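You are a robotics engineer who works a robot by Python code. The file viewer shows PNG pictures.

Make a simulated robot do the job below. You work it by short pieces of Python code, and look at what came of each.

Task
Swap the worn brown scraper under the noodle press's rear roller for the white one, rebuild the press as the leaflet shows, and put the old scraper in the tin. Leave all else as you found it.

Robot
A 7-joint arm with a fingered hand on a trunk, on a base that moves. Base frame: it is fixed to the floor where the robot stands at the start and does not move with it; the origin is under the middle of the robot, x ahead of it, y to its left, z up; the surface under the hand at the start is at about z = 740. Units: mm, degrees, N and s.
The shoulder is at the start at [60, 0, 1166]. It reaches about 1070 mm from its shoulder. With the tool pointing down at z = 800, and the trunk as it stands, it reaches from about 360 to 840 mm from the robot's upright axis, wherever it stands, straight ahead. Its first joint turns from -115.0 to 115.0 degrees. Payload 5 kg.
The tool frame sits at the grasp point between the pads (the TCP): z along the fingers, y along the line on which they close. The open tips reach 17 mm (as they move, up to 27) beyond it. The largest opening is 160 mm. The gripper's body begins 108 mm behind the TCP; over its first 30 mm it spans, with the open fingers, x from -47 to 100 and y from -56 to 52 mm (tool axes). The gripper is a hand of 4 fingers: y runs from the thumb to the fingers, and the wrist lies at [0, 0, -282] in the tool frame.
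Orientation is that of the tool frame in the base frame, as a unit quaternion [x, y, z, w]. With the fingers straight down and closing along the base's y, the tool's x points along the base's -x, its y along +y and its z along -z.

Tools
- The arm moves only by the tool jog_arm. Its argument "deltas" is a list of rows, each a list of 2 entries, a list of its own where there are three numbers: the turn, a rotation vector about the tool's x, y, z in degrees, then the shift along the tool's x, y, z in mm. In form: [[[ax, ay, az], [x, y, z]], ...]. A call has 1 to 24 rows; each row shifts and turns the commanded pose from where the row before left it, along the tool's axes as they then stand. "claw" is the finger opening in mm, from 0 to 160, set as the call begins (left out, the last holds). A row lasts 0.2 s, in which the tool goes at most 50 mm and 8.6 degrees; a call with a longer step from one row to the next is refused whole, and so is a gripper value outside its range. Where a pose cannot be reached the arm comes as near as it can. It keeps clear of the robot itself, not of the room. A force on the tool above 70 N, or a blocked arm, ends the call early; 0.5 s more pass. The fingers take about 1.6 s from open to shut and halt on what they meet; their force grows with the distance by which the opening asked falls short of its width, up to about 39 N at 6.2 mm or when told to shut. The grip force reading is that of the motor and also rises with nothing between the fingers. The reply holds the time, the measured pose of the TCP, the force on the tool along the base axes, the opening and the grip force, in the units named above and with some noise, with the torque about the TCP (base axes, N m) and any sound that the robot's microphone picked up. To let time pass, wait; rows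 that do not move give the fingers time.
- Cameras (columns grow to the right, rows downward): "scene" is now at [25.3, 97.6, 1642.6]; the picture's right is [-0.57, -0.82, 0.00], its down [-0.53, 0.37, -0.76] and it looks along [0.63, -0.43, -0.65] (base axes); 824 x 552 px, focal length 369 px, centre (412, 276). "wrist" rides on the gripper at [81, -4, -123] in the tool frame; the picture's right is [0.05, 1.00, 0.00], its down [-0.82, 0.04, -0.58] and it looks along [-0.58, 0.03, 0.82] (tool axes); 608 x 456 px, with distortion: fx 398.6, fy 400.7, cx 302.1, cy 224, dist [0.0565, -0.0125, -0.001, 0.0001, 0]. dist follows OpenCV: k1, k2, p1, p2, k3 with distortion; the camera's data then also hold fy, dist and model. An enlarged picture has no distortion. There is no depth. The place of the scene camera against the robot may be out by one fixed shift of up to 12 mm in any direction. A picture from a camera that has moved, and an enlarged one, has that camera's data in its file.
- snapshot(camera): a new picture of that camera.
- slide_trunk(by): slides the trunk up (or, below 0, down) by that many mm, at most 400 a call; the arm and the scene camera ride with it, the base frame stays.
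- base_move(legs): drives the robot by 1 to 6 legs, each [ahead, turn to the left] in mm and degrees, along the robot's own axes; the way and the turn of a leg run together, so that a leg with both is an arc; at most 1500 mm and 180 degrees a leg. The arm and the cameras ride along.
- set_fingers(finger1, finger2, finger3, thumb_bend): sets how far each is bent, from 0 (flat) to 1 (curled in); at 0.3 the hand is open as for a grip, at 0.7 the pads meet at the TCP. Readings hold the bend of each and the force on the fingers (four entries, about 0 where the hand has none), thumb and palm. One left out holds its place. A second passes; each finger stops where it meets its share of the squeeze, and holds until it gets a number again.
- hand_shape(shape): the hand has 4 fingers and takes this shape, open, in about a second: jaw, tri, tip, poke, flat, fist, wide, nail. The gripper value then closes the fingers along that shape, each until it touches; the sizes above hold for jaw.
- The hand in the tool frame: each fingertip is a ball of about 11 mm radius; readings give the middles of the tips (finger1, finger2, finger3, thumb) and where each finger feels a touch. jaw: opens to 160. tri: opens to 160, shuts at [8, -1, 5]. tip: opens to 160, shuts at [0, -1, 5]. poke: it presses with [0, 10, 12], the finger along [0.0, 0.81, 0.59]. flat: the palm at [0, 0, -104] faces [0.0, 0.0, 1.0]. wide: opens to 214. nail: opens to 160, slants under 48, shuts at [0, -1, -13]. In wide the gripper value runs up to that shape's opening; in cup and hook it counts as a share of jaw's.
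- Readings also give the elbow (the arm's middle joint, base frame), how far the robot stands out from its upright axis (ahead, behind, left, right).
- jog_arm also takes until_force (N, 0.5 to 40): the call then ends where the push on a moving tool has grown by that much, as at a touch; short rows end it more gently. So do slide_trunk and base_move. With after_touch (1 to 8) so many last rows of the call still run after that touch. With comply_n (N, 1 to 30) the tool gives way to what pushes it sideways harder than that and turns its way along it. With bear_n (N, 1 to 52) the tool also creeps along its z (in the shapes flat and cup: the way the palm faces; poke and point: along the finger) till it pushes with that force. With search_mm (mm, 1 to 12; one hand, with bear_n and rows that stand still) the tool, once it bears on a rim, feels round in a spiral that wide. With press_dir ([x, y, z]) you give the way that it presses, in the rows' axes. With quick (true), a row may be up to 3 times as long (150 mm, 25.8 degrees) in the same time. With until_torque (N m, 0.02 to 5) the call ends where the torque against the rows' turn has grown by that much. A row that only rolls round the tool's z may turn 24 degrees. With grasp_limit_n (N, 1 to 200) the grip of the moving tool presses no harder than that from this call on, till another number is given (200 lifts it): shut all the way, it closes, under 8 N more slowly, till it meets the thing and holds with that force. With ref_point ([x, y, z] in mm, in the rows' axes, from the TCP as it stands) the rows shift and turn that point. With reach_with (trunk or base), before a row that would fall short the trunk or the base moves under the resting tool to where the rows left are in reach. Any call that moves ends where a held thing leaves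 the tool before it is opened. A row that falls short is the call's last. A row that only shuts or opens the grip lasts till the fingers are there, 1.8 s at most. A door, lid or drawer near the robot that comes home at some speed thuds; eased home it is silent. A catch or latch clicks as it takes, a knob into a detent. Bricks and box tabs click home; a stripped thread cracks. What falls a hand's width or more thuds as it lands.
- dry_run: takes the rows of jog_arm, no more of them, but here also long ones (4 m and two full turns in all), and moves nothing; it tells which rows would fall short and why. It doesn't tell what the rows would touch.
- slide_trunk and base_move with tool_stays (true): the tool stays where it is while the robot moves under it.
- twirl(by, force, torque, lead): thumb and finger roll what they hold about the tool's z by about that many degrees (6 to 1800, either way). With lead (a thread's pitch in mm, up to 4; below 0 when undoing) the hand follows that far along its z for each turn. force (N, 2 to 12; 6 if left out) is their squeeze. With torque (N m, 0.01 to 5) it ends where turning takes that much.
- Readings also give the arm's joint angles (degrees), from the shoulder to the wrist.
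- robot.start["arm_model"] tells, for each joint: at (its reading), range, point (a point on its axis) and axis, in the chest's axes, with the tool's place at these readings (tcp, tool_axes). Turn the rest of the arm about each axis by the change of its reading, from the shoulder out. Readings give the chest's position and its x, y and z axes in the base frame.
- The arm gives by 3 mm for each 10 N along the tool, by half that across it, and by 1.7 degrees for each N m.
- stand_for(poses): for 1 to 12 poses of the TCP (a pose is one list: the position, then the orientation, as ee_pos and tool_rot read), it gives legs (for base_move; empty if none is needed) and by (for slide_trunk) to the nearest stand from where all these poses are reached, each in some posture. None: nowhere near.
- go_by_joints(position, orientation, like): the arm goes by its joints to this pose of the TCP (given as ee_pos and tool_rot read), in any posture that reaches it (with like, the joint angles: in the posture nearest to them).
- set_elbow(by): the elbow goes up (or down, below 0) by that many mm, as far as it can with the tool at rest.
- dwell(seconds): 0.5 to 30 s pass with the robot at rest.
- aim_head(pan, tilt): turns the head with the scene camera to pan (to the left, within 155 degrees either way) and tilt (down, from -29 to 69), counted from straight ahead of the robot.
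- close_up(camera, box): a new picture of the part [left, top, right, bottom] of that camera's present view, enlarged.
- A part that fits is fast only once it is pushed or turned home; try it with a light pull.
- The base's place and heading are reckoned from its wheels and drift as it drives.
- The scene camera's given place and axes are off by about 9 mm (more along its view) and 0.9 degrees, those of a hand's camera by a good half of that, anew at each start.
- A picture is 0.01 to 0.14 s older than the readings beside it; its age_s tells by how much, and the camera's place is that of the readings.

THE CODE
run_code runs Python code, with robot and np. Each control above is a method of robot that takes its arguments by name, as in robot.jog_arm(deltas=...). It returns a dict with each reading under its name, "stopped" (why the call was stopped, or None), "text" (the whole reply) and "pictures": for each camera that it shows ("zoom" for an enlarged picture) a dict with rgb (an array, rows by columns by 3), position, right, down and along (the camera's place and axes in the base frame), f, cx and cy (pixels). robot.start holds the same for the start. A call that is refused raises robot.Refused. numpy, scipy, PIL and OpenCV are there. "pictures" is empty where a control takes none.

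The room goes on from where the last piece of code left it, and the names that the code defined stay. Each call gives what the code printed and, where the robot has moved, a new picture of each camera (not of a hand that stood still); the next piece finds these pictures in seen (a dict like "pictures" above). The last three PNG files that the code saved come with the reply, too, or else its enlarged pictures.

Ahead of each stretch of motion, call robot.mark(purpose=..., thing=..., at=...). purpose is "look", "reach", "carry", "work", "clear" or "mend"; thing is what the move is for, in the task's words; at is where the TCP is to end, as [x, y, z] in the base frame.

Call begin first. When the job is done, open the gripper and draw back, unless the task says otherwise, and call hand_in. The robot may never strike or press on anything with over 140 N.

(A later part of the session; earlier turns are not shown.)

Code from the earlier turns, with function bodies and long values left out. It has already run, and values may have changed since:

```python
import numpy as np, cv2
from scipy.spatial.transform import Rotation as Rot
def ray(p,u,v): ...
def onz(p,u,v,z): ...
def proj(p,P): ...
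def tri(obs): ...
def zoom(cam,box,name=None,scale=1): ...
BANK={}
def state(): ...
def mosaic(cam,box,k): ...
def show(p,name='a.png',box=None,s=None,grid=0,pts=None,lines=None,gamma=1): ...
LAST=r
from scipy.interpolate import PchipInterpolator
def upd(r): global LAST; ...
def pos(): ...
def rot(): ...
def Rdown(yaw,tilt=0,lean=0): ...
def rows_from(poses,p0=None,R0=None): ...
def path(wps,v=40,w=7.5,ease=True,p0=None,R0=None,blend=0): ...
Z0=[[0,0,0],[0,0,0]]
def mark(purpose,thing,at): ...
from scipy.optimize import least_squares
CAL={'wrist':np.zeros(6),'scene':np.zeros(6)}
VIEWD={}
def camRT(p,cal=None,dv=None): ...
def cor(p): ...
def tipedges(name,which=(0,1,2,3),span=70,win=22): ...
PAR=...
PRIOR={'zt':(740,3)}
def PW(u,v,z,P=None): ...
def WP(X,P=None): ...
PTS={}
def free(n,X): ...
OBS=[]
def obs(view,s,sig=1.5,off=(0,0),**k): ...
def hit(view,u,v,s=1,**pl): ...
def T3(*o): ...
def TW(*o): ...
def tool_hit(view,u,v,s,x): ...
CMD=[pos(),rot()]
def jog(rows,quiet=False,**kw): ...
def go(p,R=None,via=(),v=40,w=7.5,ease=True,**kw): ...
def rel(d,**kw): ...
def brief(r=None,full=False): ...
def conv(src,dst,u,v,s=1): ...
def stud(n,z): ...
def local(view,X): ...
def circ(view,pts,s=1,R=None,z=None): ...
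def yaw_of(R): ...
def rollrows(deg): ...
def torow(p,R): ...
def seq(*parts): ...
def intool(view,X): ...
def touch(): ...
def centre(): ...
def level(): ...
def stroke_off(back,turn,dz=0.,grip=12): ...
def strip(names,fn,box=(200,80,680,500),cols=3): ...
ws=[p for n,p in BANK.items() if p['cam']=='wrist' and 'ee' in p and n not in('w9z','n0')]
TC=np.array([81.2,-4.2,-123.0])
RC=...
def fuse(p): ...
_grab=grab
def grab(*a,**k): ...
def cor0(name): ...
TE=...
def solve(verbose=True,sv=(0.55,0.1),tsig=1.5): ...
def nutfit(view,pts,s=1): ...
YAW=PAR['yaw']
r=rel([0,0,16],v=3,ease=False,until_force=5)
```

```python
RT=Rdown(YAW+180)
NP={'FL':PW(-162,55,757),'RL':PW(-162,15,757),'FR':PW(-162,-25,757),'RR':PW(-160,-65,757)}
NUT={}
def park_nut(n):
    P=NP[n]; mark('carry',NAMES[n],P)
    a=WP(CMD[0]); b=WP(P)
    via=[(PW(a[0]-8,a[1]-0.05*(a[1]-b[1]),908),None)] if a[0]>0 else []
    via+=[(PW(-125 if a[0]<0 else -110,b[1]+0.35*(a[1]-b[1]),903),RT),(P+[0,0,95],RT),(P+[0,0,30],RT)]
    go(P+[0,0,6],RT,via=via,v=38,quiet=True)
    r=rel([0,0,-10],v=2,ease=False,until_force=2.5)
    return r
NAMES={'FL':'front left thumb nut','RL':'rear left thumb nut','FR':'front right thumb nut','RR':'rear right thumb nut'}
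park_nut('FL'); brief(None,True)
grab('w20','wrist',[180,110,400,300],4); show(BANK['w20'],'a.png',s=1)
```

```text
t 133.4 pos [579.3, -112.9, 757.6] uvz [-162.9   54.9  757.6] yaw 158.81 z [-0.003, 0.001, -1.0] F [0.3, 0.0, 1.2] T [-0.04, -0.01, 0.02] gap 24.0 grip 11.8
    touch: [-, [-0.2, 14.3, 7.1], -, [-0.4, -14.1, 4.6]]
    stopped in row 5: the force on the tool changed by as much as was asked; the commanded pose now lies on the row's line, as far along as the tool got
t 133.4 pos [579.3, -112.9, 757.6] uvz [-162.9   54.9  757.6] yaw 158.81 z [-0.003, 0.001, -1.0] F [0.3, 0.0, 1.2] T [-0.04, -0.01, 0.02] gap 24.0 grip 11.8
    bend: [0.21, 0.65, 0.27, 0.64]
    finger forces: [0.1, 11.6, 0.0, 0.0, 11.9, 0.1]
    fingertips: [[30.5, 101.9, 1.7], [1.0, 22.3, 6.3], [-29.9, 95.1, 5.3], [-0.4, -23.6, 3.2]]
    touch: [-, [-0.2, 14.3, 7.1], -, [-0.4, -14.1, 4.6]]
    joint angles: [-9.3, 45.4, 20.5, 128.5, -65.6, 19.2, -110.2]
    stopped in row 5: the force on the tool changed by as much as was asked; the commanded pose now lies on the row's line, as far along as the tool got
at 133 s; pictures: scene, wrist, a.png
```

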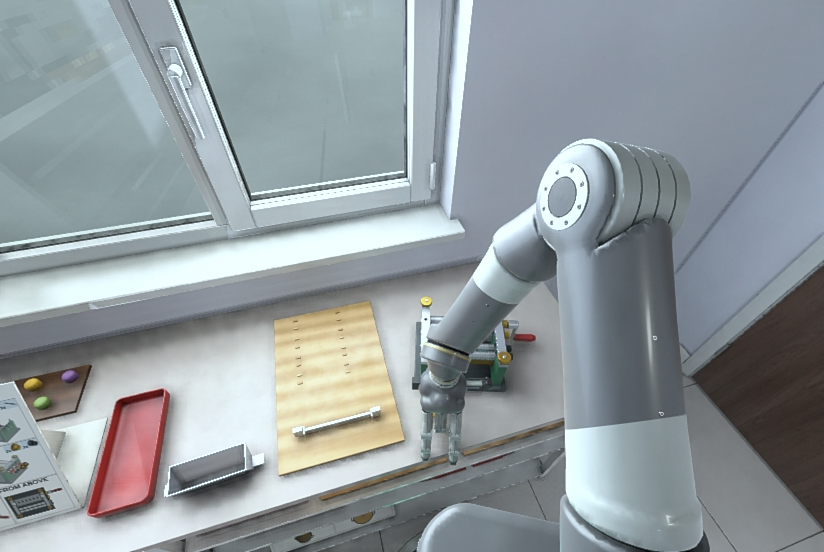

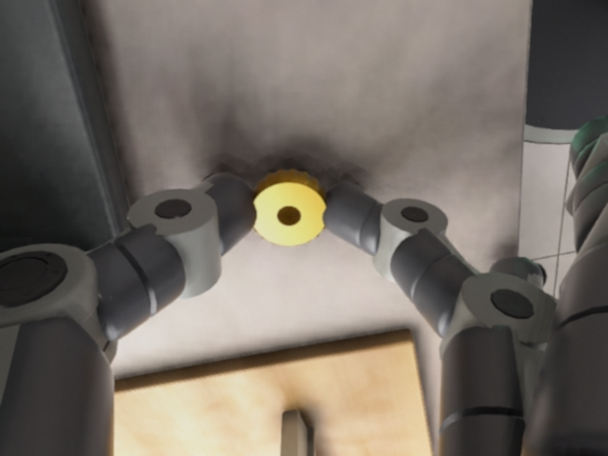

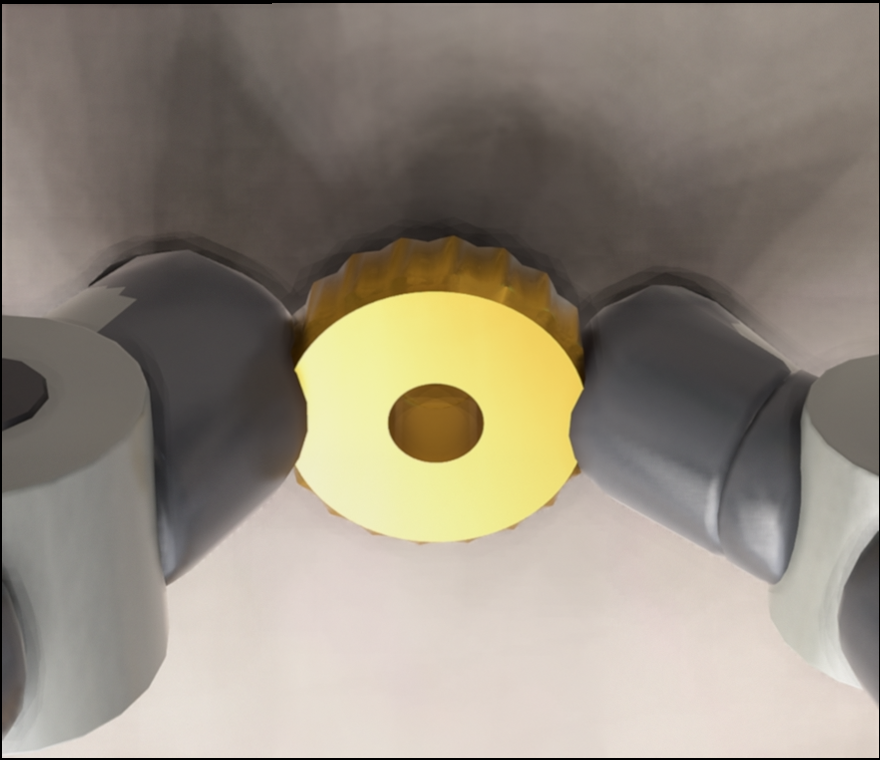

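```python
YC=yaw_of(CMD[1])   # unwrapped commanded yaw
def cyaw():
    global YC
    y=yaw_of(CMD[1]); YC=YC+((y-YC+180)%360-180); return YC
def vpath(wps,v=40,w=22,ease=True):
    """upright tool: waypoints (p, unwrapped yaw)"""
    global YC
    y0=cyaw(); P=[np.r_[CMD[0],y0]]
    for p,y in wps: P.append(np.r_[p,P[-1][3] if y is None else y])
    P=np.array(P); d=[max(np.linalg.norm(P[i+1,:3]-P[i,:3])/v,abs(P[i+1,3]-P[i,3])/w,1e-3) for i in range(len(P)-1)]
    s=np.r_[0,np.cumsum(d)]; f=PchipInterpolator(s,P) if len(P)>2 else (lambda t:P[0]+(P[1]-P[0])*t/s[-1])
    n=max(1,int(np.ceil(s[-1]-1e-6))+(1 if ease and s[-1]>1.5 else 0))
    while True:
        wt=np.ones(n)
        if ease and n>=3: wt[0]=wt[-1]=0.35
        ts=np.minimum(np.cumsum(wt)/wt.sum()*s[-1],s[-1]); Q=[f(t) for t in ts]
        rows=rows_from([(q[:3],Rdown(q[3])) for q in Q],CMD[0],CMD[1])
        for x in rows[1:]: x[0][0]=0; x[0][1]=0
        if np.linalg.norm(rows[0][0])>8.5:
            rows=[[level().round(3).tolist(),[0,0,0]]]+rows_from([(q[:3],Rdown(q[3])) for q in Q],CMD[0],Rdown(y0))
            for x in rows[1:]: x[0][0]=0; x[0][1]=0
        if max(np.linalg.norm(x[1]) for x in rows)<49.5 and max(np.linalg.norm(x[0]) for x in rows)<23.9: break
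        n+=1
    YC=P[-1,3]; return rows
def vgo(wps,v=40,w=22,ease=True,**kw): return jog(vpath(wps,v,w,ease),**kw)
def release_nut(n):
    NUT[n]=(CMD[0]+pos())/2; mark('clear',NAMES[n],CMD[0]+[0,0,140])
    jog([[[0,0,0],[0,0,-0.8]],Z0],claw=40,quiet=True)
release_nut('FL')
grab('w21','wrist',[180,110,400,300],4); show(BANK['w21'],'a.png',s=1)
mark('reach',NAMES['RL'],stud('RL',881))
rows=vpath([(CMD[0]+[0,0,110],None),(PW(-140,62,905),120),(PW(20,88,915),-130),(stud('RL',897),-203)])
print(len(rows)); 
try:
    r=jog(rows); brief(r,True); print(r['text'].split('\n')[-8:])
except robot.Refused as e: print('refused',e); YC=yaw_of(CMD[1])
grab('w22'); show(BANK['w22'],'b.png',s=0.8,pts=proj(cor('w22'),[PTS[n](PAR) for n in ('sRL','oL','ciRL','coRL','piRL')]))
```

```text
22
refused row 5 steps farther than a row can; nothing moved
at 135 s; pictures: scene, wrist, a.png, b.png
```

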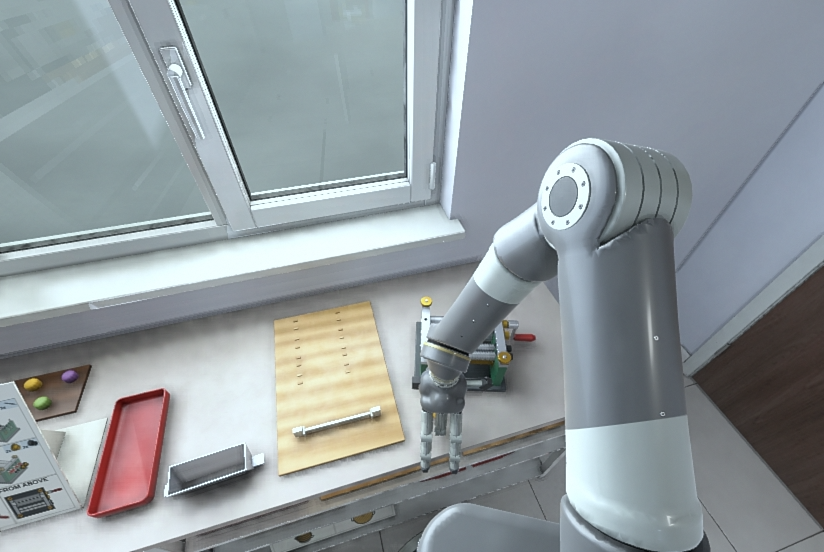

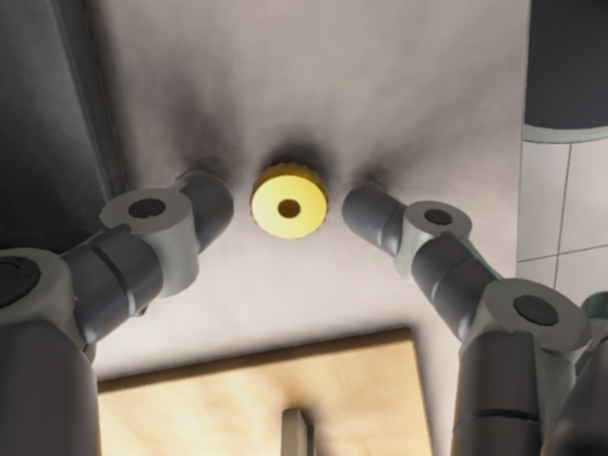

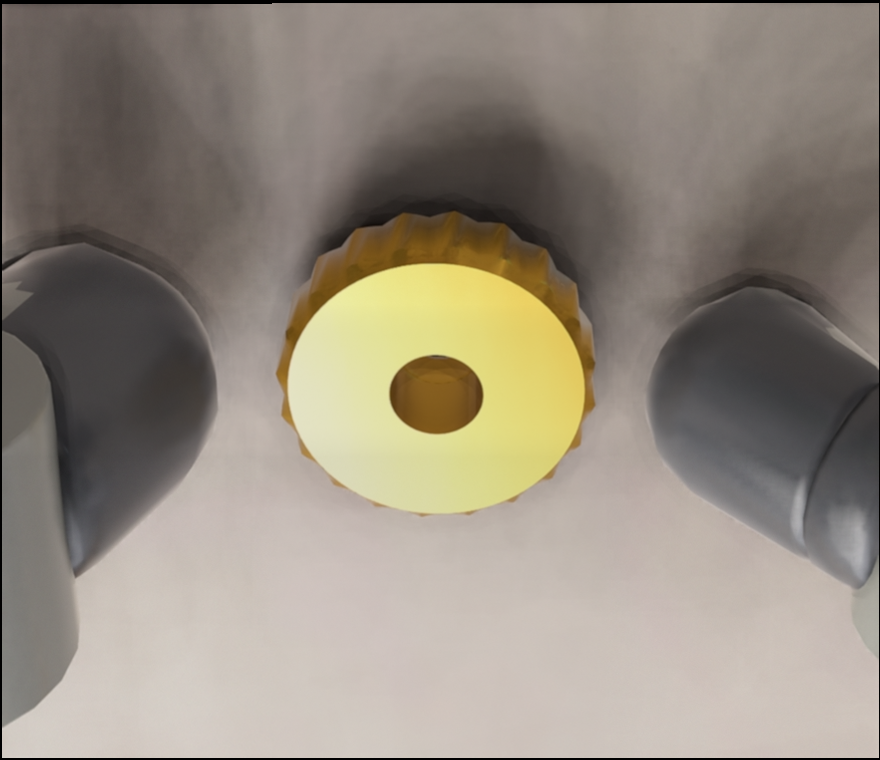

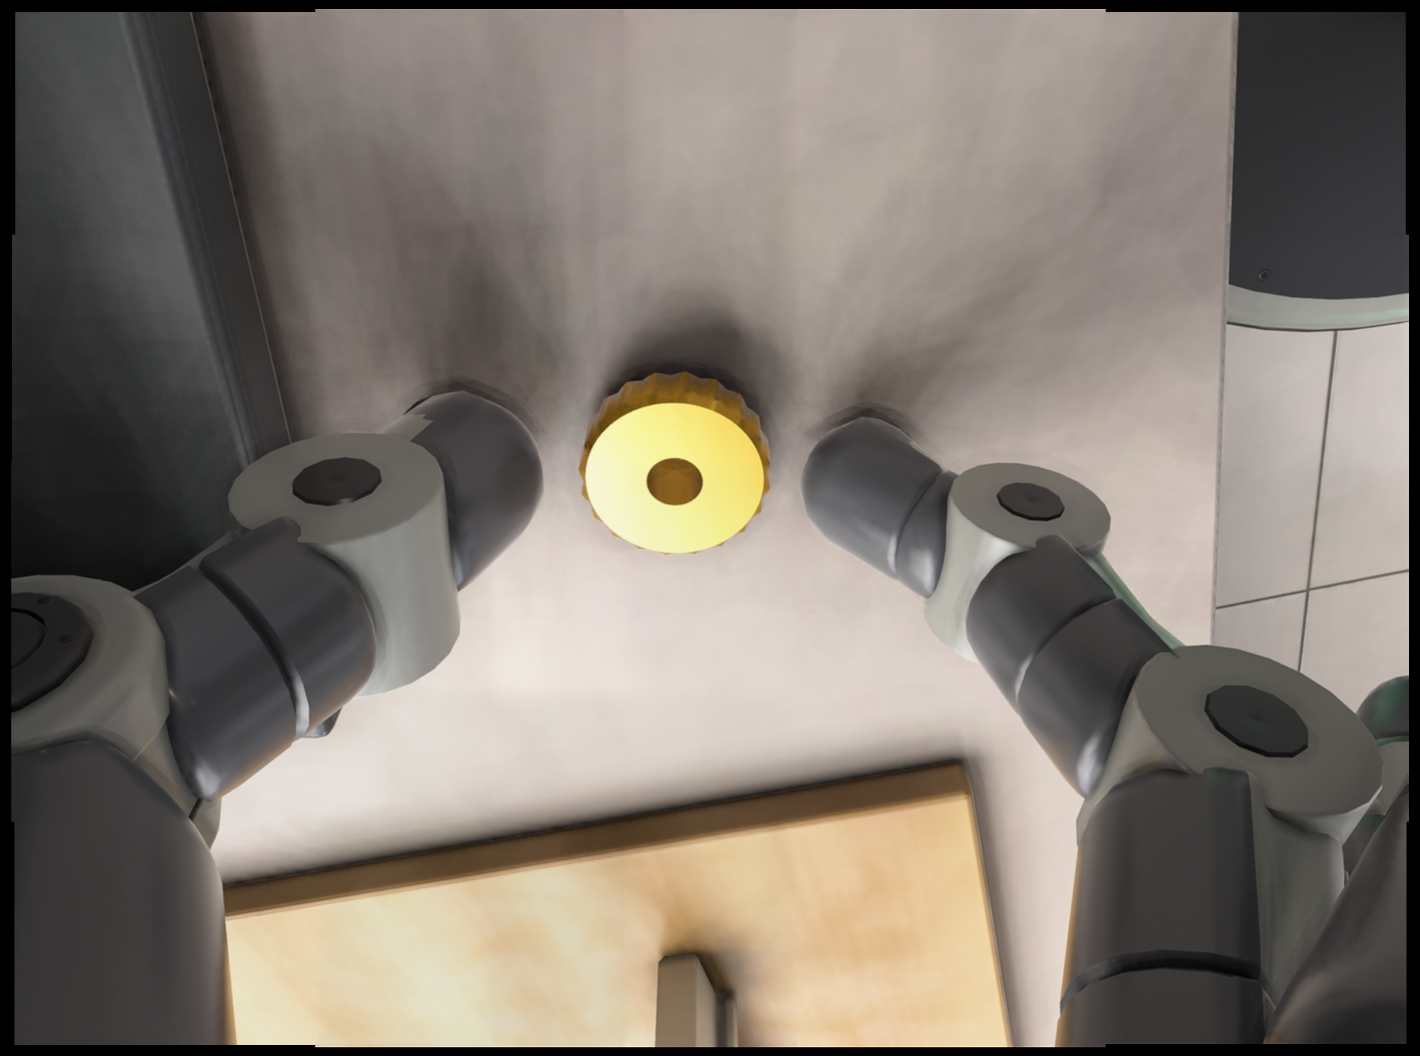

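```python
print(nutfit('w21',[(288,392),(585,392),(436,263),(437,514)]), nutfit('w20',[(436,291),(436,542),(295,372),(583,388),(296,463),(579,462)]))
YC=yaw_of(CMD[1])
rows=vpath([(CMD[0]+[0,0,110],None),(PW(-140,62,905),120),(PW(20,88,915),-130),(stud('RL',897),-203)])
r=jog(rows,quick=True); brief(r,True); print([l for l in r['text'].split('\n') if 'allow' in l])
grab('w22'); show(BANK['w22'],'b.png',s=0.8,pts=proj(cor('w22'),[PTS[n](PAR) for n in ('sRL','oL','ciRL','coRL','piRL')]))
```

```text
[-0.28 -0.04  5.78] [-1.15  0.11  2.32]
t 139.7 pos [818.3, -166.1, 896.8] uvz [ 79.3  90.7 896.8] yaw 156.74 z [-0.002, 0.003, -1.0] F [0.3, -0.5, 0.9] T [0.01, 0.03, -0.01] gap 40.0 grip 0.0
t 139.7 pos [818.3, -166.1, 896.8] uvz [ 79.3  90.7 896.8] yaw 156.74 z [-0.002, 0.003, -1.0] F [0.3, -0.5, 0.9] T [0.01, 0.03, -0.01] gap 40.0 grip 0.0
    bend: [0.01, 0.6, 0.01, 0.6]
    finger forces: [0.0, 0.0, 0.1, 0.1, 0.1, 0.0]
    fingertips: [[30.1, 124.7, -15.2], [0.0, 29.4, 7.4], [-29.3, 125.2, -14.5], [-0.2, -32.5, 3.8]]
    joint angles: [-50.2, 53.5, -39.7, 84.6, 20.5, 65.9, 154.9]
["joints allow a turn about the tool's z of: [60.0, -360.0]"]
at 140 s; pictures: scene, wrist, b.png
```

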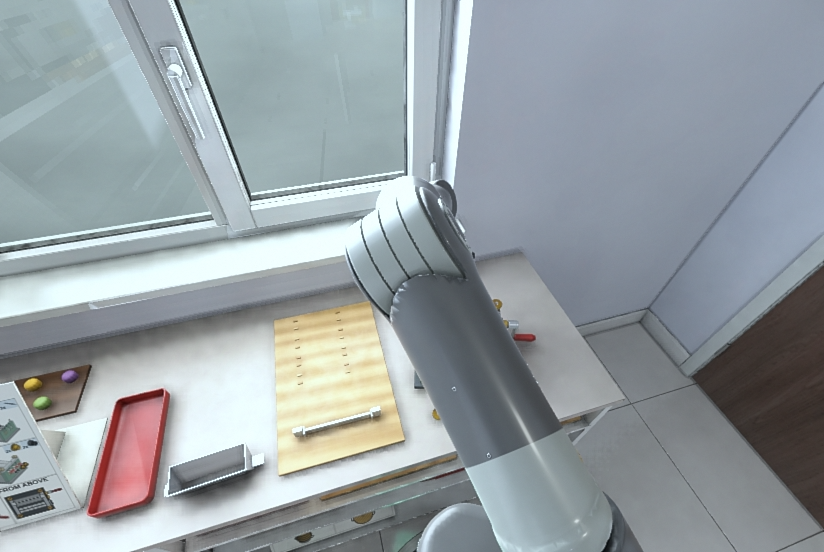

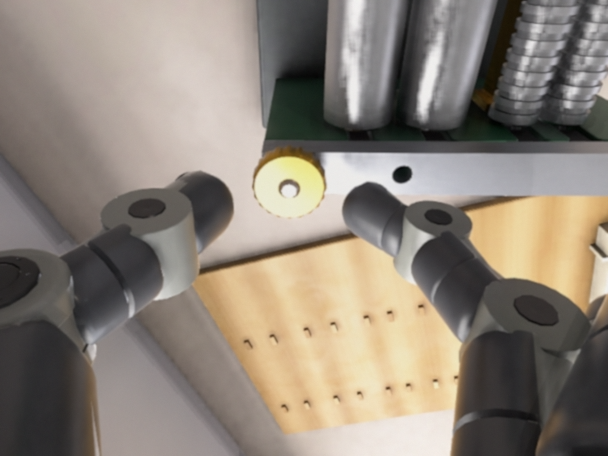

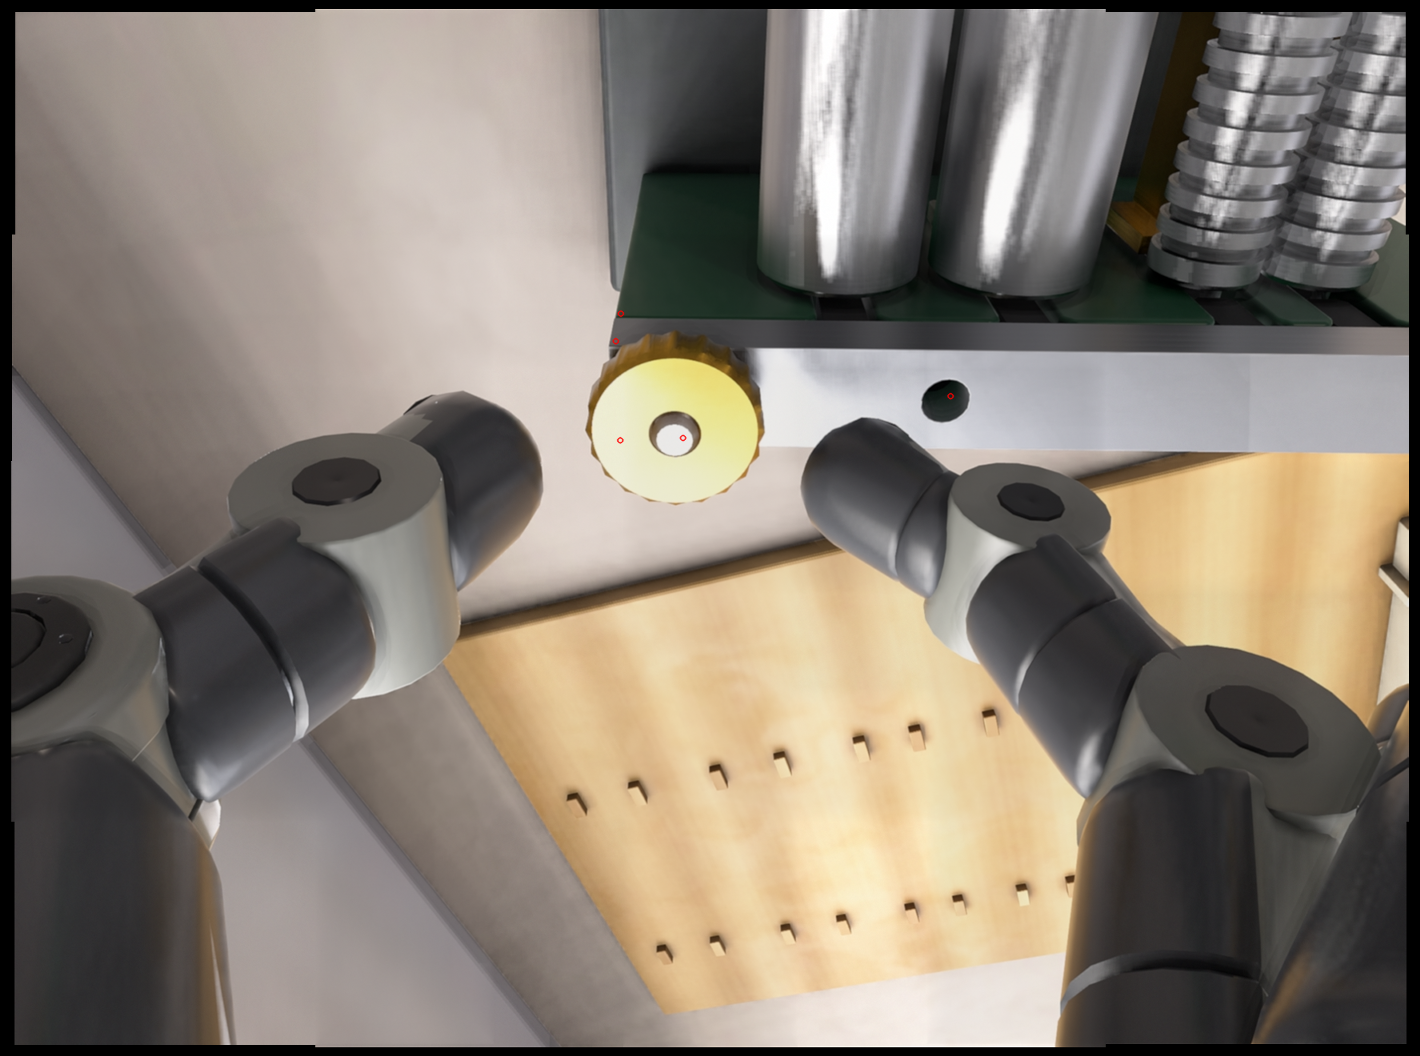

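```python
obs('w22',.8,sRL=(674,440),oL=(945,400),ciRL=(608,347),piRL=(617,317),fiRL=(645,174))
TE+=tipedges('w22',which=(1,3),win=10)
solve()
def intool(view,X):
    p=BANK[view]; return Rot.from_quat(p['q']).inv().apply(np.array(X)-p['ee'])
St=intool('w22',local('w22',PTS['sRL'](PAR))); print('stud in tool',St, VIEWD['w22'])
dz=St[2]-(881.2-PAR['zs'])
r=jog([[level().tolist(),[St[0]/2,St[1]/2,dz/2]],[[0,0,0],[St[0]/2,St[1]/2,dz/2]]],claw=36)
mark('work',NAMES['RL'],stud('RL',886))
r=jog([Z0],claw=0,grasp_limit_n=20); brief(r,True)
grab('w23','wrist',[180,110,400,300],4); show(BANK['w23'],'a.png',s=1)
```

```text
cost 42.5 CAL {'wrist': array([ 5.37, -1.32,  2.82,  0.24, -0.15, -0.18]), 'scene': array([-4.19,  0.2 , 11.93,  0.5 ,  0.52,  0.18])} sd [0.39 0.37 0.59 0.08 0.11 0.11]
{'x0': 712.0, 'y0': -222.4, 'yaw': -20.9, 'su': 78.0, 'sv': 90.2, 'zs': 878.8, 'hu0': 1.2, 'hu1': 59.0, 'hv': 73.6, 'hv0': -0.2, 'zh': 908.4, 'zb': 757.0, 'zt': 740.1, 'tcx': 1026.4, 'tcy': -606.5, 'tnx': 468.7, 'tny': -573.2, 'zc': 863.0, 'uh': 30.0, 'cu': 90.0, 'cv': 10.0, 'zp': 850.9, 'rt': 12.2, 'rf': 10.5}
[('w4', 'tn', array([-0.19,  0.71])), ('s2full', 'tn', array([-0.82, -0.03])), ('w9', 'foRL', array([0.12, 0.81])), ('w9', 'sFR', array([0.01, 1.11])), ('w9', 'ciFR', array([-0.1 , -0.51])), ('w9', 'fiFR', array([ 0.29, -0.94])), ('s8', 'foFR', array([-0.67,  0.04]))]
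tip rms 0.421954210176025
stud in tool [-0.21 -0.   18.12] [ 0.61 -0.35 -0.09  0.04 -0.01 -0.03]
t 140.5 pos [818.3, -166.1, 880.7] uvz [ 79.2  90.6 880.7] yaw 157.16 z [-0.001, 0.002, -1.0] F [-0.3, -0.2, 1.3] T [0.03, 0.03, 0.0] gap 35.5 grip 0.1
    touch: [-, [0.5, 26.0, 18.8], -, -]
t 141.8 pos [818.2, -165.4, 880.2] uvz [ 78.8  91.2 880.2] yaw 157.00 z [-0.001, 0.004, -1.0] F [-0.3, 0.2, 2.0] T [0.04, 0.03, -0.05] gap 26.8 grip 8.5
    mean force: [-0.24, 0.25, 1.87]
    touch: [-, [1.8, 14.7, 6.9], -, [0.3, -15.1, 3.8]]
t 141.8 pos [818.2, -165.4, 880.2] uvz [ 78.8  91.2 880.2] yaw 157.00 z [-0.001, 0.004, -1.0] F [-0.3, 0.2, 2.0] T [0.04, 0.03, -0.05] gap 26.8 grip 8.5
    mean force: [-0.24, 0.25, 1.87]
    bend: [0.14, 0.65, 0.12, 0.63]
    finger forces: [0.0, 13.6, 0.1, 0.0, 11.0, 0.0]
    fingertips: [[30.2, 107.9, -1.4], [-0.9, 21.1, 5.9], [-30.1, 112.6, -5.2], [-0.6, -25.2, 4.0]]
    touch: [-, [1.8, 14.7, 6.9], -, [0.3, -15.1, 3.8]]
    joint angles: [-49.8, 54.8, -39.0, 84.6, 21.8, 64.3, 154.7]
at 142 s; pictures: scene, wrist, a.png
```

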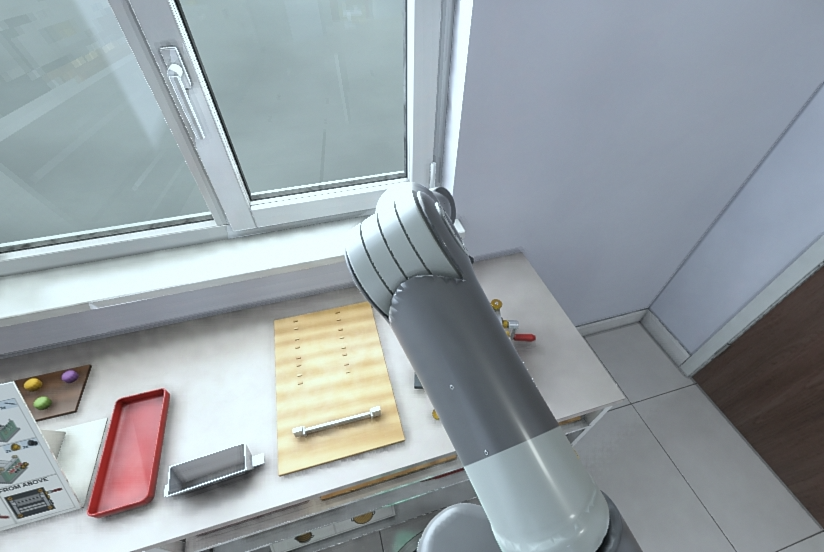

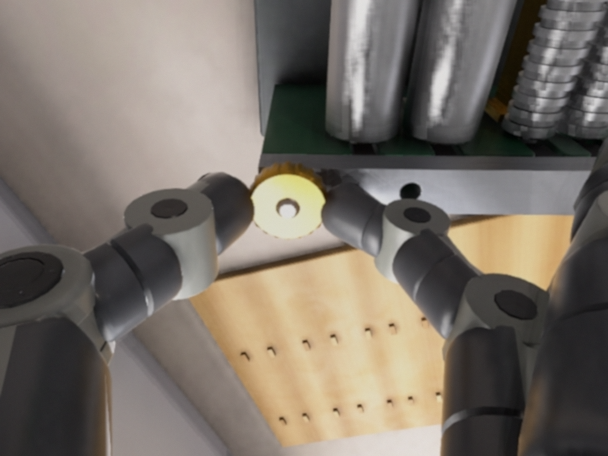

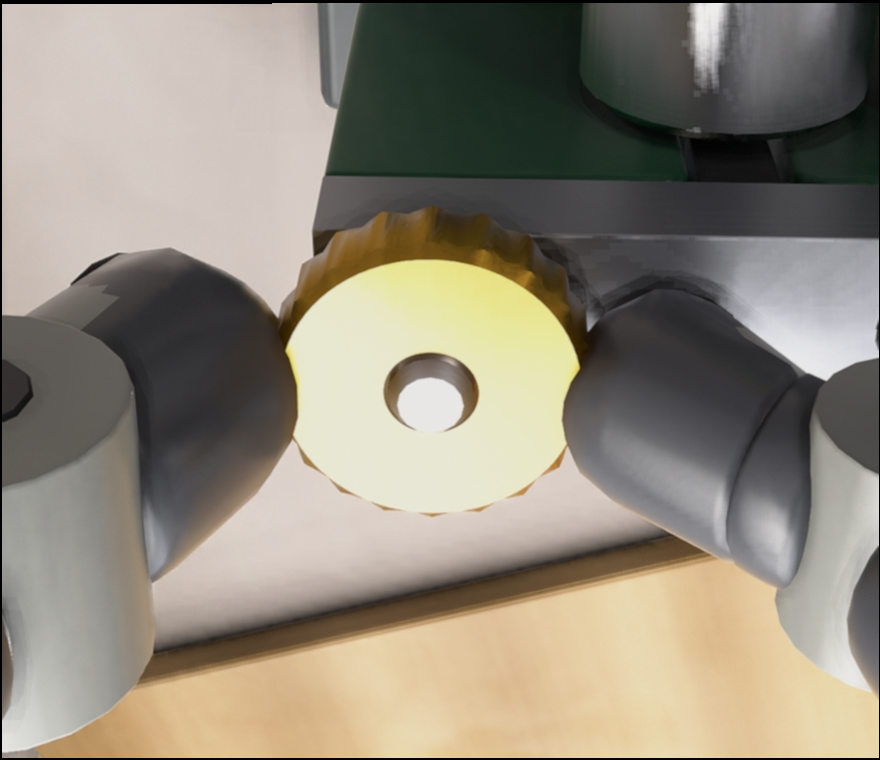

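```python
c=centre(); c[0]=0
r=jog([Z0]+rollrows(-40)*1+rollrows(-70),ref_point=c.tolist()); brief(r,True); YC=-93
grab('w24','wrist',[180,110,400,300],4); show(BANK['w24'],'a.png',s=1)
```

```text
t 143.5 pos [816.9, -166.0, 881.6] uvz [ 77.8  90.2 881.6] yaw -92.64 z [-0.0, -0.002, -1.0] F [-3.8, -0.3, 0.8] T [-0.05, 0.0, -0.02] gap 26.2 grip 19.9
    touch: [-, [1.4, 14.0, 5.9], -, [-0.7, -15.0, 2.6]]
t 143.5 pos [816.9, -166.0, 881.6] uvz [ 77.8  90.2 881.6] yaw -92.64 z [-0.0, -0.002, -1.0] F [-3.8, -0.3, 0.8] T [-0.05, 0.0, -0.02] gap 26.2 grip 19.9
    bend: [0.15, 0.64, 0.27, 0.63]
    finger forces: [0.1, 18.0, 0.0, 0.0, 17.3, 0.1]
    fingertips: [[30.6, 107.9, -2.1], [-0.9, 21.1, 5.9], [-29.7, 94.7, 4.0], [0.0, -24.0, 3.6]]
    touch: [-, [1.4, 14.0, 5.9], -, [-0.7, -15.0, 2.6]]
    joint angles: [-33.0, 48.2, -12.5, 84.9, -2.6, 56.4, 63.6]
at 143 s; pictures: scene, wrist, a.png
```

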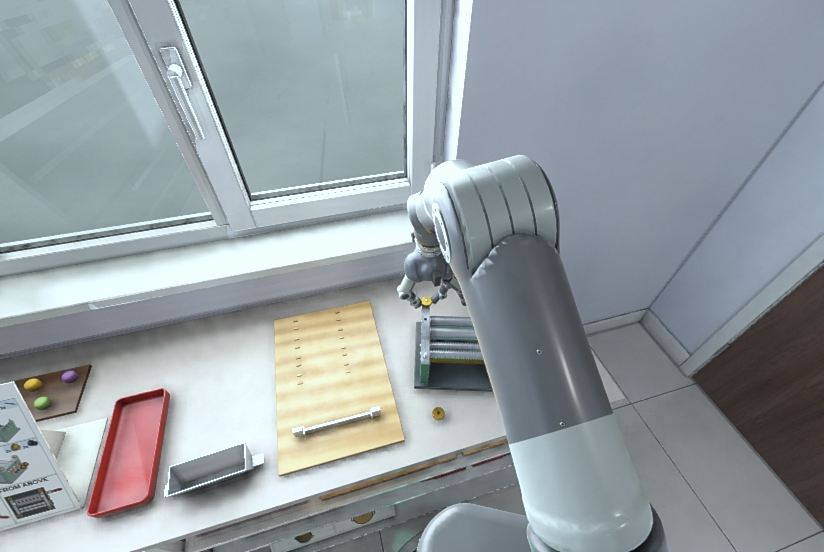

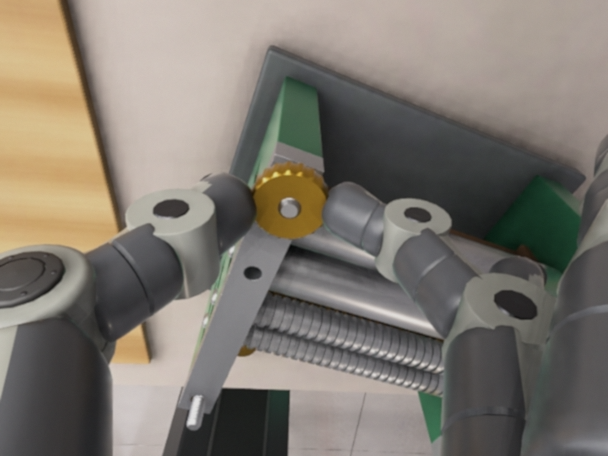

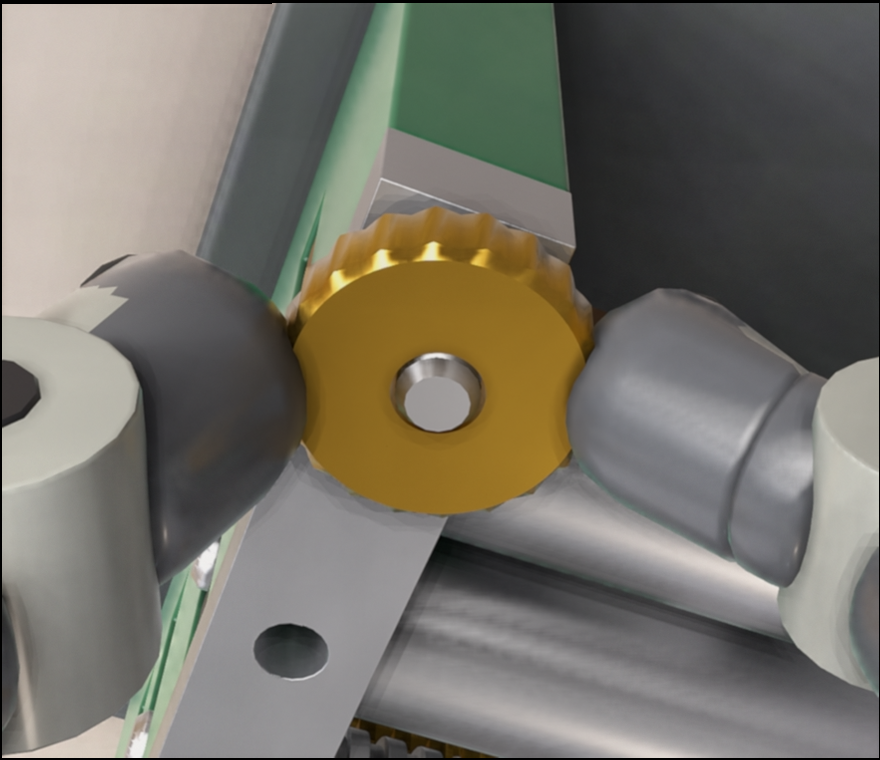

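```python
def leadrows(deg):
    """roll by deg about tool z, following the thread in small lifts"""
    rr=rollrows(deg); n=len(rr); h=n//2; d=1.25*deg/360
    return rr[:h]+[[[0,0,round(np.sign(deg)*8,3)],[0,0,round(d,3)]]]+rollrows(deg-h*rr[0][0][2]-np.sign(deg)*8)
def report(tag):
    r=LAST; print(tag,'t',r['time'],'uvz',WP(pos()).round(1),'yaw %.0f'%yaw_of(rot()),'F',r['contact_force'],'Tz',r['wrist_torque'][2],'gap',r['finger_gap'],'touch',r.get('touch'),'j7',r['joint angles'][6],r['stopped'] or '',[l for l in r['text'].split('\n') if 'sound' in l or 'hear' in l])
r=jog([[[0,0,-8],[0,0,-0.7]]]+rollrows(-66),quiet=True); report('over bar')
if np.linalg.norm(r['contact_force'])<8:
    r=jog(leadrows(-194),quiet=True); report('end'); YC=175
grab('w25','wrist',[180,110,400,300],4); show(BANK['w25'],'a.png',s=1); print([l for l in r['text'].split('\n') if 'allow' in l])
```

```text
over bar t 144.8 uvz [ 78.8  91.4 880.3] yaw -18 F [1.2, 1.5, 1.3] Tz -0.03 gap 25.6 touch [None, [0.5, 14.1, 5.5], None, [-1.0, -14.0, 3.8]] j7 1.4  []
end t 147.3 uvz [ 79.3  88.6 882.1] yaw 175 F [-0.5, -1.9, 0.4] Tz -0.04 gap 25.6 touch [None, [0.1, 13.7, 5.9], None, [-1.4, -13.9, 4.3]] j7 -173.1  []
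["joints allow a turn about the tool's z of: [360.0, 0.0]"]
at 147 s; pictures: scene, wrist, a.png
```

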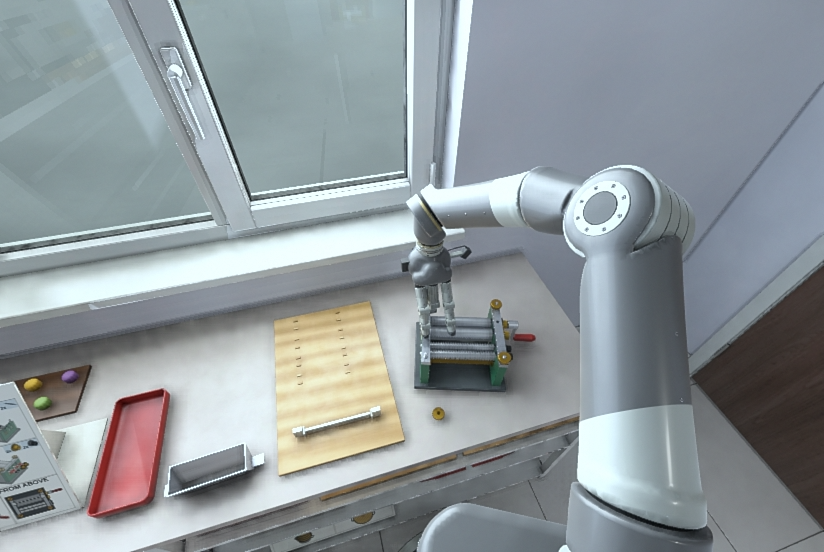

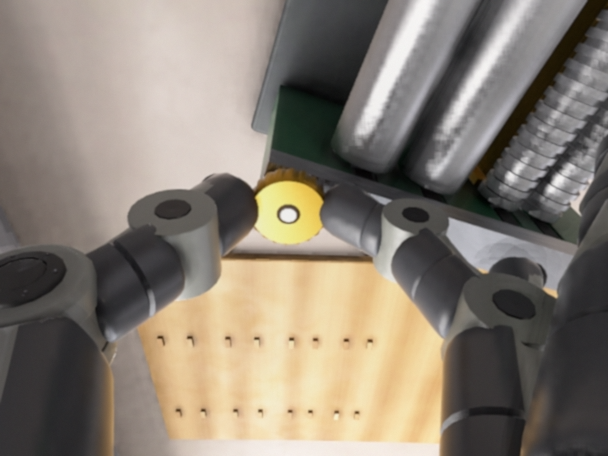

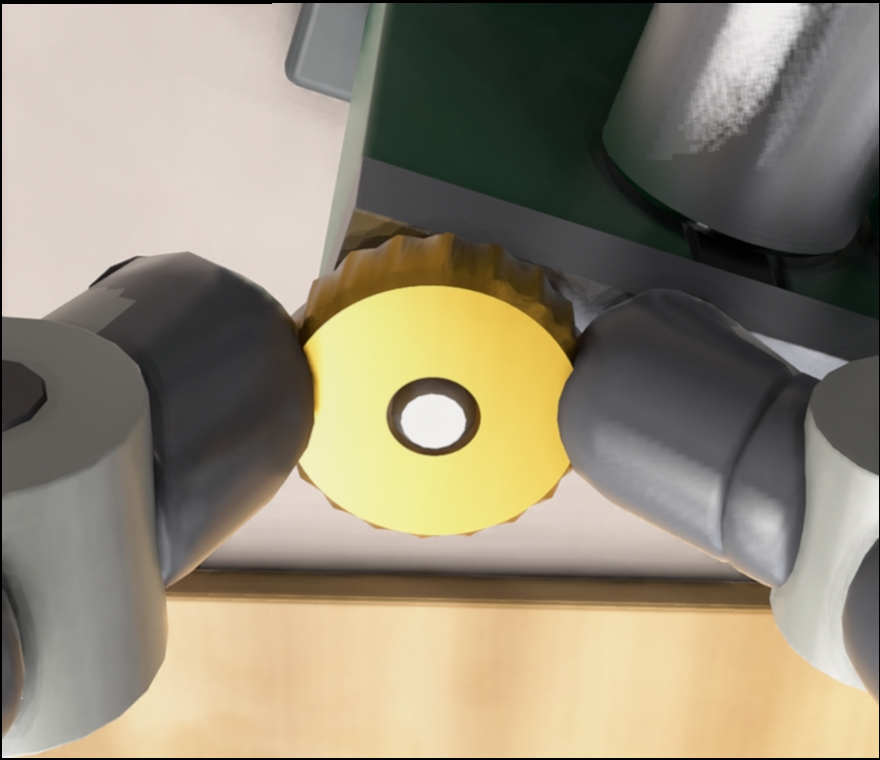

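```python
def rewind(S,z,yaw,claw=37):
    """open, recentre on S at height z and roll to the unwrapped yaw"""
    global YC
    y0=cyaw(); d=CMD[1].inv().apply(np.r_[S[:2],z]-CMD[0])
    r=jog([[level().round(3).tolist(),d.round(2).tolist()],Z0]+rollrows(y0-yaw),claw=claw,quiet=True); YC=yaw; return r
def pinch(grip=12):
    r=jog([Z0],claw=0,grasp_limit_n=grip,quiet=True)
    if r['finger_force']<0.6*grip: r=jog([Z0],quiet=True)
    return r
def turn_to(yaw,**kw):
    global YC
    y0=cyaw(); c=centre(); c[0]=0
    r=jog(leadrows(y0-yaw),ref_point=c.round(2).tolist(),quiet=True,**kw); YC=yaw; return r
S=PW(78.5,90.4,0); ns=[]
for i in range(3):
    rewind(S,882.6+1.1*i,-228); pinch(12); report('grip')
    turn_to(155); report('turned')
    grab('n%d'%i,'wrist',[220,150,372,264],4); ns.append('n%d'%i)
    if LAST['stopped'] or LAST['finger_gap']<18: break
strip(ns,'a.png',box=(40,0,520,420))
```

```text
grip t 153.9 uvz [ 78.9  90.6 883. ] yaw 132 F [1.3, -1.1, -0.4] Tz -0.03 gap 25.2 touch [None, [0.8, 12.7, 5.4], None, [-2.1, -14.5, 4.5]] j7 172.7  []
turned t 157.8 uvz [ 78.7  90.5 883.8] yaw 155 F [-2.5, -0.5, -1.4] Tz -0.01 gap 24.9 touch [None, [0.9, 14.1, 5.7], None, [-1.0, -14.3, 3.6]] j7 -155.4  []
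grip t 163.4 uvz [ 77.6  91.8 884.7] yaw 132 F [0.8, 0.7, 0.1] Tz 0.03 gap 27.0 touch [None, [-1.3, 13.8, 6.3], None, [3.2, -16.2, 5.1]] j7 172.4  []
turned t 168.2 uvz [ 77.4  90.4 885.9] yaw 155 F [0.7, 2.3, 2.8] Tz -0.04 gap 25.8 touch [None, [-1.1, 13.2, 6.1], None, [0.3, -15.9, 4.7]] j7 -155.5  []
grip t 173.7 uvz [ 79.3  90.6 882.4] yaw 132 F [-0.4, 0.1, 0.7] Tz -0.02 gap 26.9 touch [None, [1.2, 13.7, 6.5], None, [-2.5, -14.7, 3.1]] j7 172.2  []
turned t 177.7 uvz [ 79.3  90.2 884.7] yaw 155 F [-1.2, 1.9, 0.2] Tz 0.01 gap 25.4 touch [None, [0.5, 14.7, 5.9], None, [-2.0, -15.7, 4.3]] j7 -156.1  []
at 178 s; pictures: scene, wrist, a.png
```

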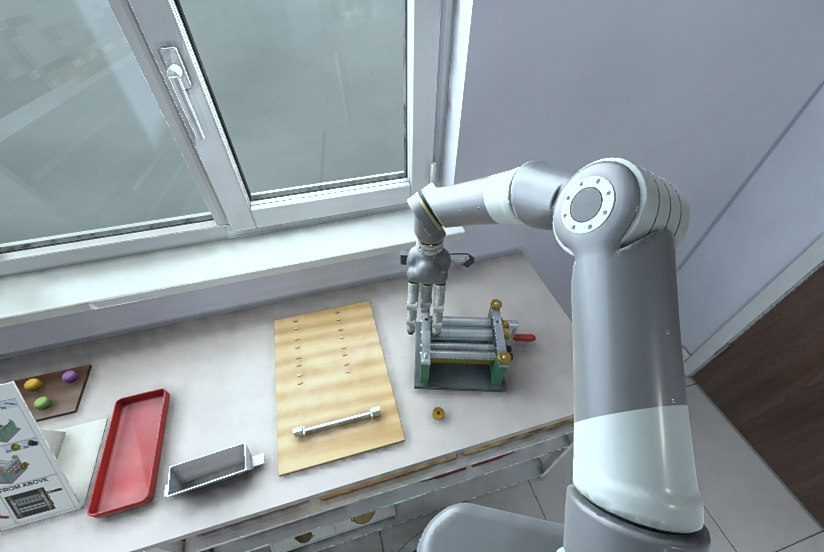

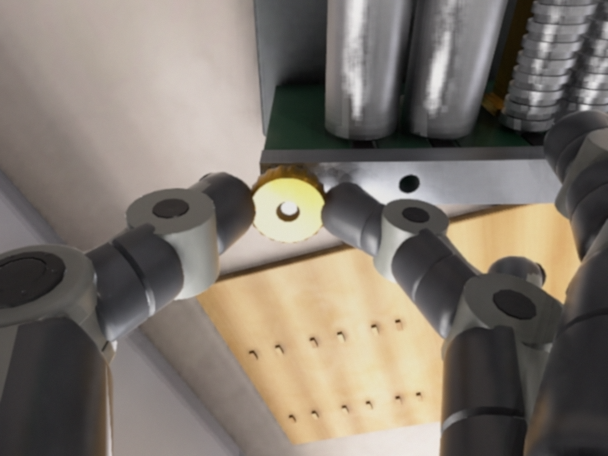

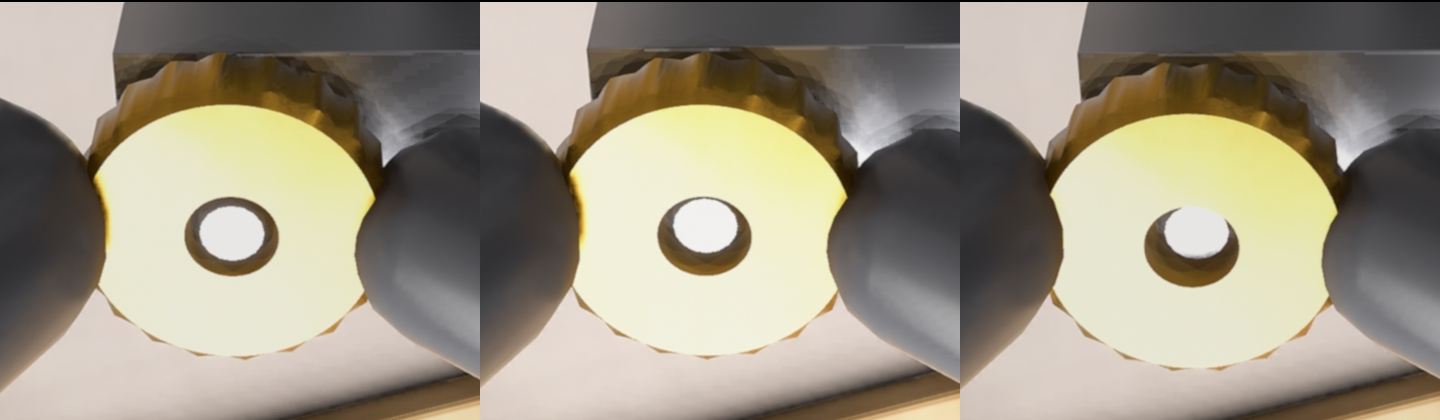

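```python
mark('carry',NAMES['RL'],NP['RL'])
r=rel([0,0,16],v=3.2,ease=False,until_force=5,quiet=True); report('lift')
if not r['stopped'] and r['finger_gap']>20:
    park_nut('RL'); YC=159
    grab('w26','wrist',[180,110,400,300],4); show(BANK['w26'],'a.png',s=1)
```

```text
lift t 179.1 uvz [ 78.4  89.1 902.4] yaw 155 F [0.0, -0.5, -0.6] Tz 0.05 gap 25.4 touch [None, [1.1, 14.3, 6.4], None, [-1.8, -14.7, 4.2]] j7 -156.8  []
t 183.0 pos [565.6, -151.4, 758.0] uvz [-162.1   14.   758. ] yaw 158.81 z [0.0, 0.0, -1.0] F [-0.4, -1.0, 0.7] T [0.01, -0.01, 0.01] gap 25.5 grip 11.7
    touch: [-, [1.1, 13.1, 6.0], -, [-1.2, -14.2, 5.3]]
    stopped in row 4: the force on the tool changed by as much as was asked; the commanded pose now lies on the row's line, as far along as the tool got
at 183 s; pictures: scene, wrist, a.png
```

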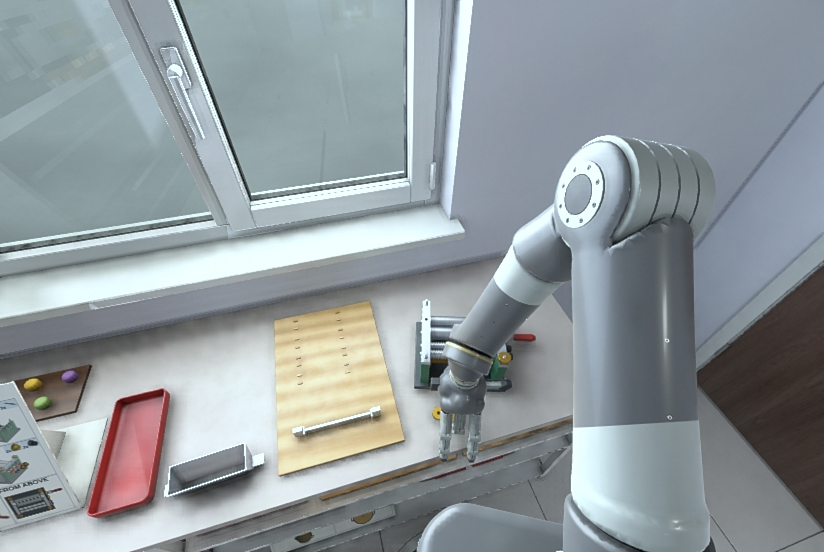

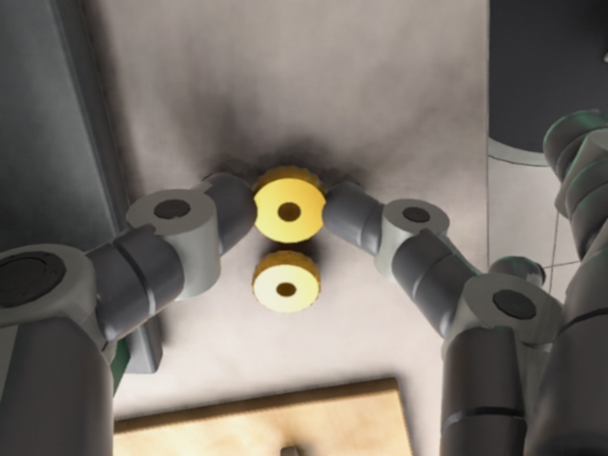

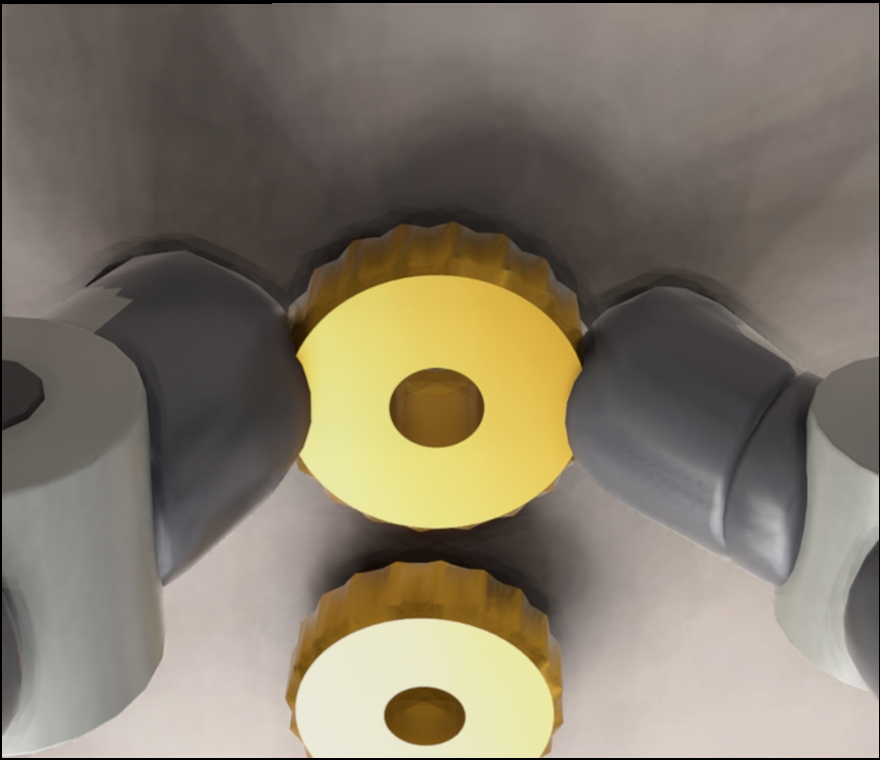

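```python
def approach_nut(n,yaw,view):
    a=WP(CMD[0]); b=WP(stud(n,897)); mark('reach',NAMES[n],stud(n,881))
    y0=cyaw()
    rows=vpath([(CMD[0]+[0,0,110],None),(PW(-140,a[1]+0.12*(b[1]-a[1]),905),y0-40),(PW(b[0]-0.25*(b[0]+140),b[1]-0.1*(b[1]-a[1]),915),yaw+70),(stud(n,897),yaw)])
    r=jog(rows,quick=True,quiet=True); report('above')
    grab(view); show(BANK[view],'a.png',s=0.8,pts=proj(cor(view),[PTS[k+n](PAR) for k in ('s','ci','co','pi','fi')]+[PTS['oR'](PAR)]))
release_nut('RL')
grab('w27','wrist',[180,110,400,330],4)
approach_nut('RR',-234,'w28')
```

```text
above t 189.5 uvz [ 77.7 -87.3 899.3] yaw 126 F [-0.8, -0.2, 0.7] Tz -0.02 gap 40.2 touch None j7 162.7  []
at 190 s; pictures: scene, wrist, a.png
```

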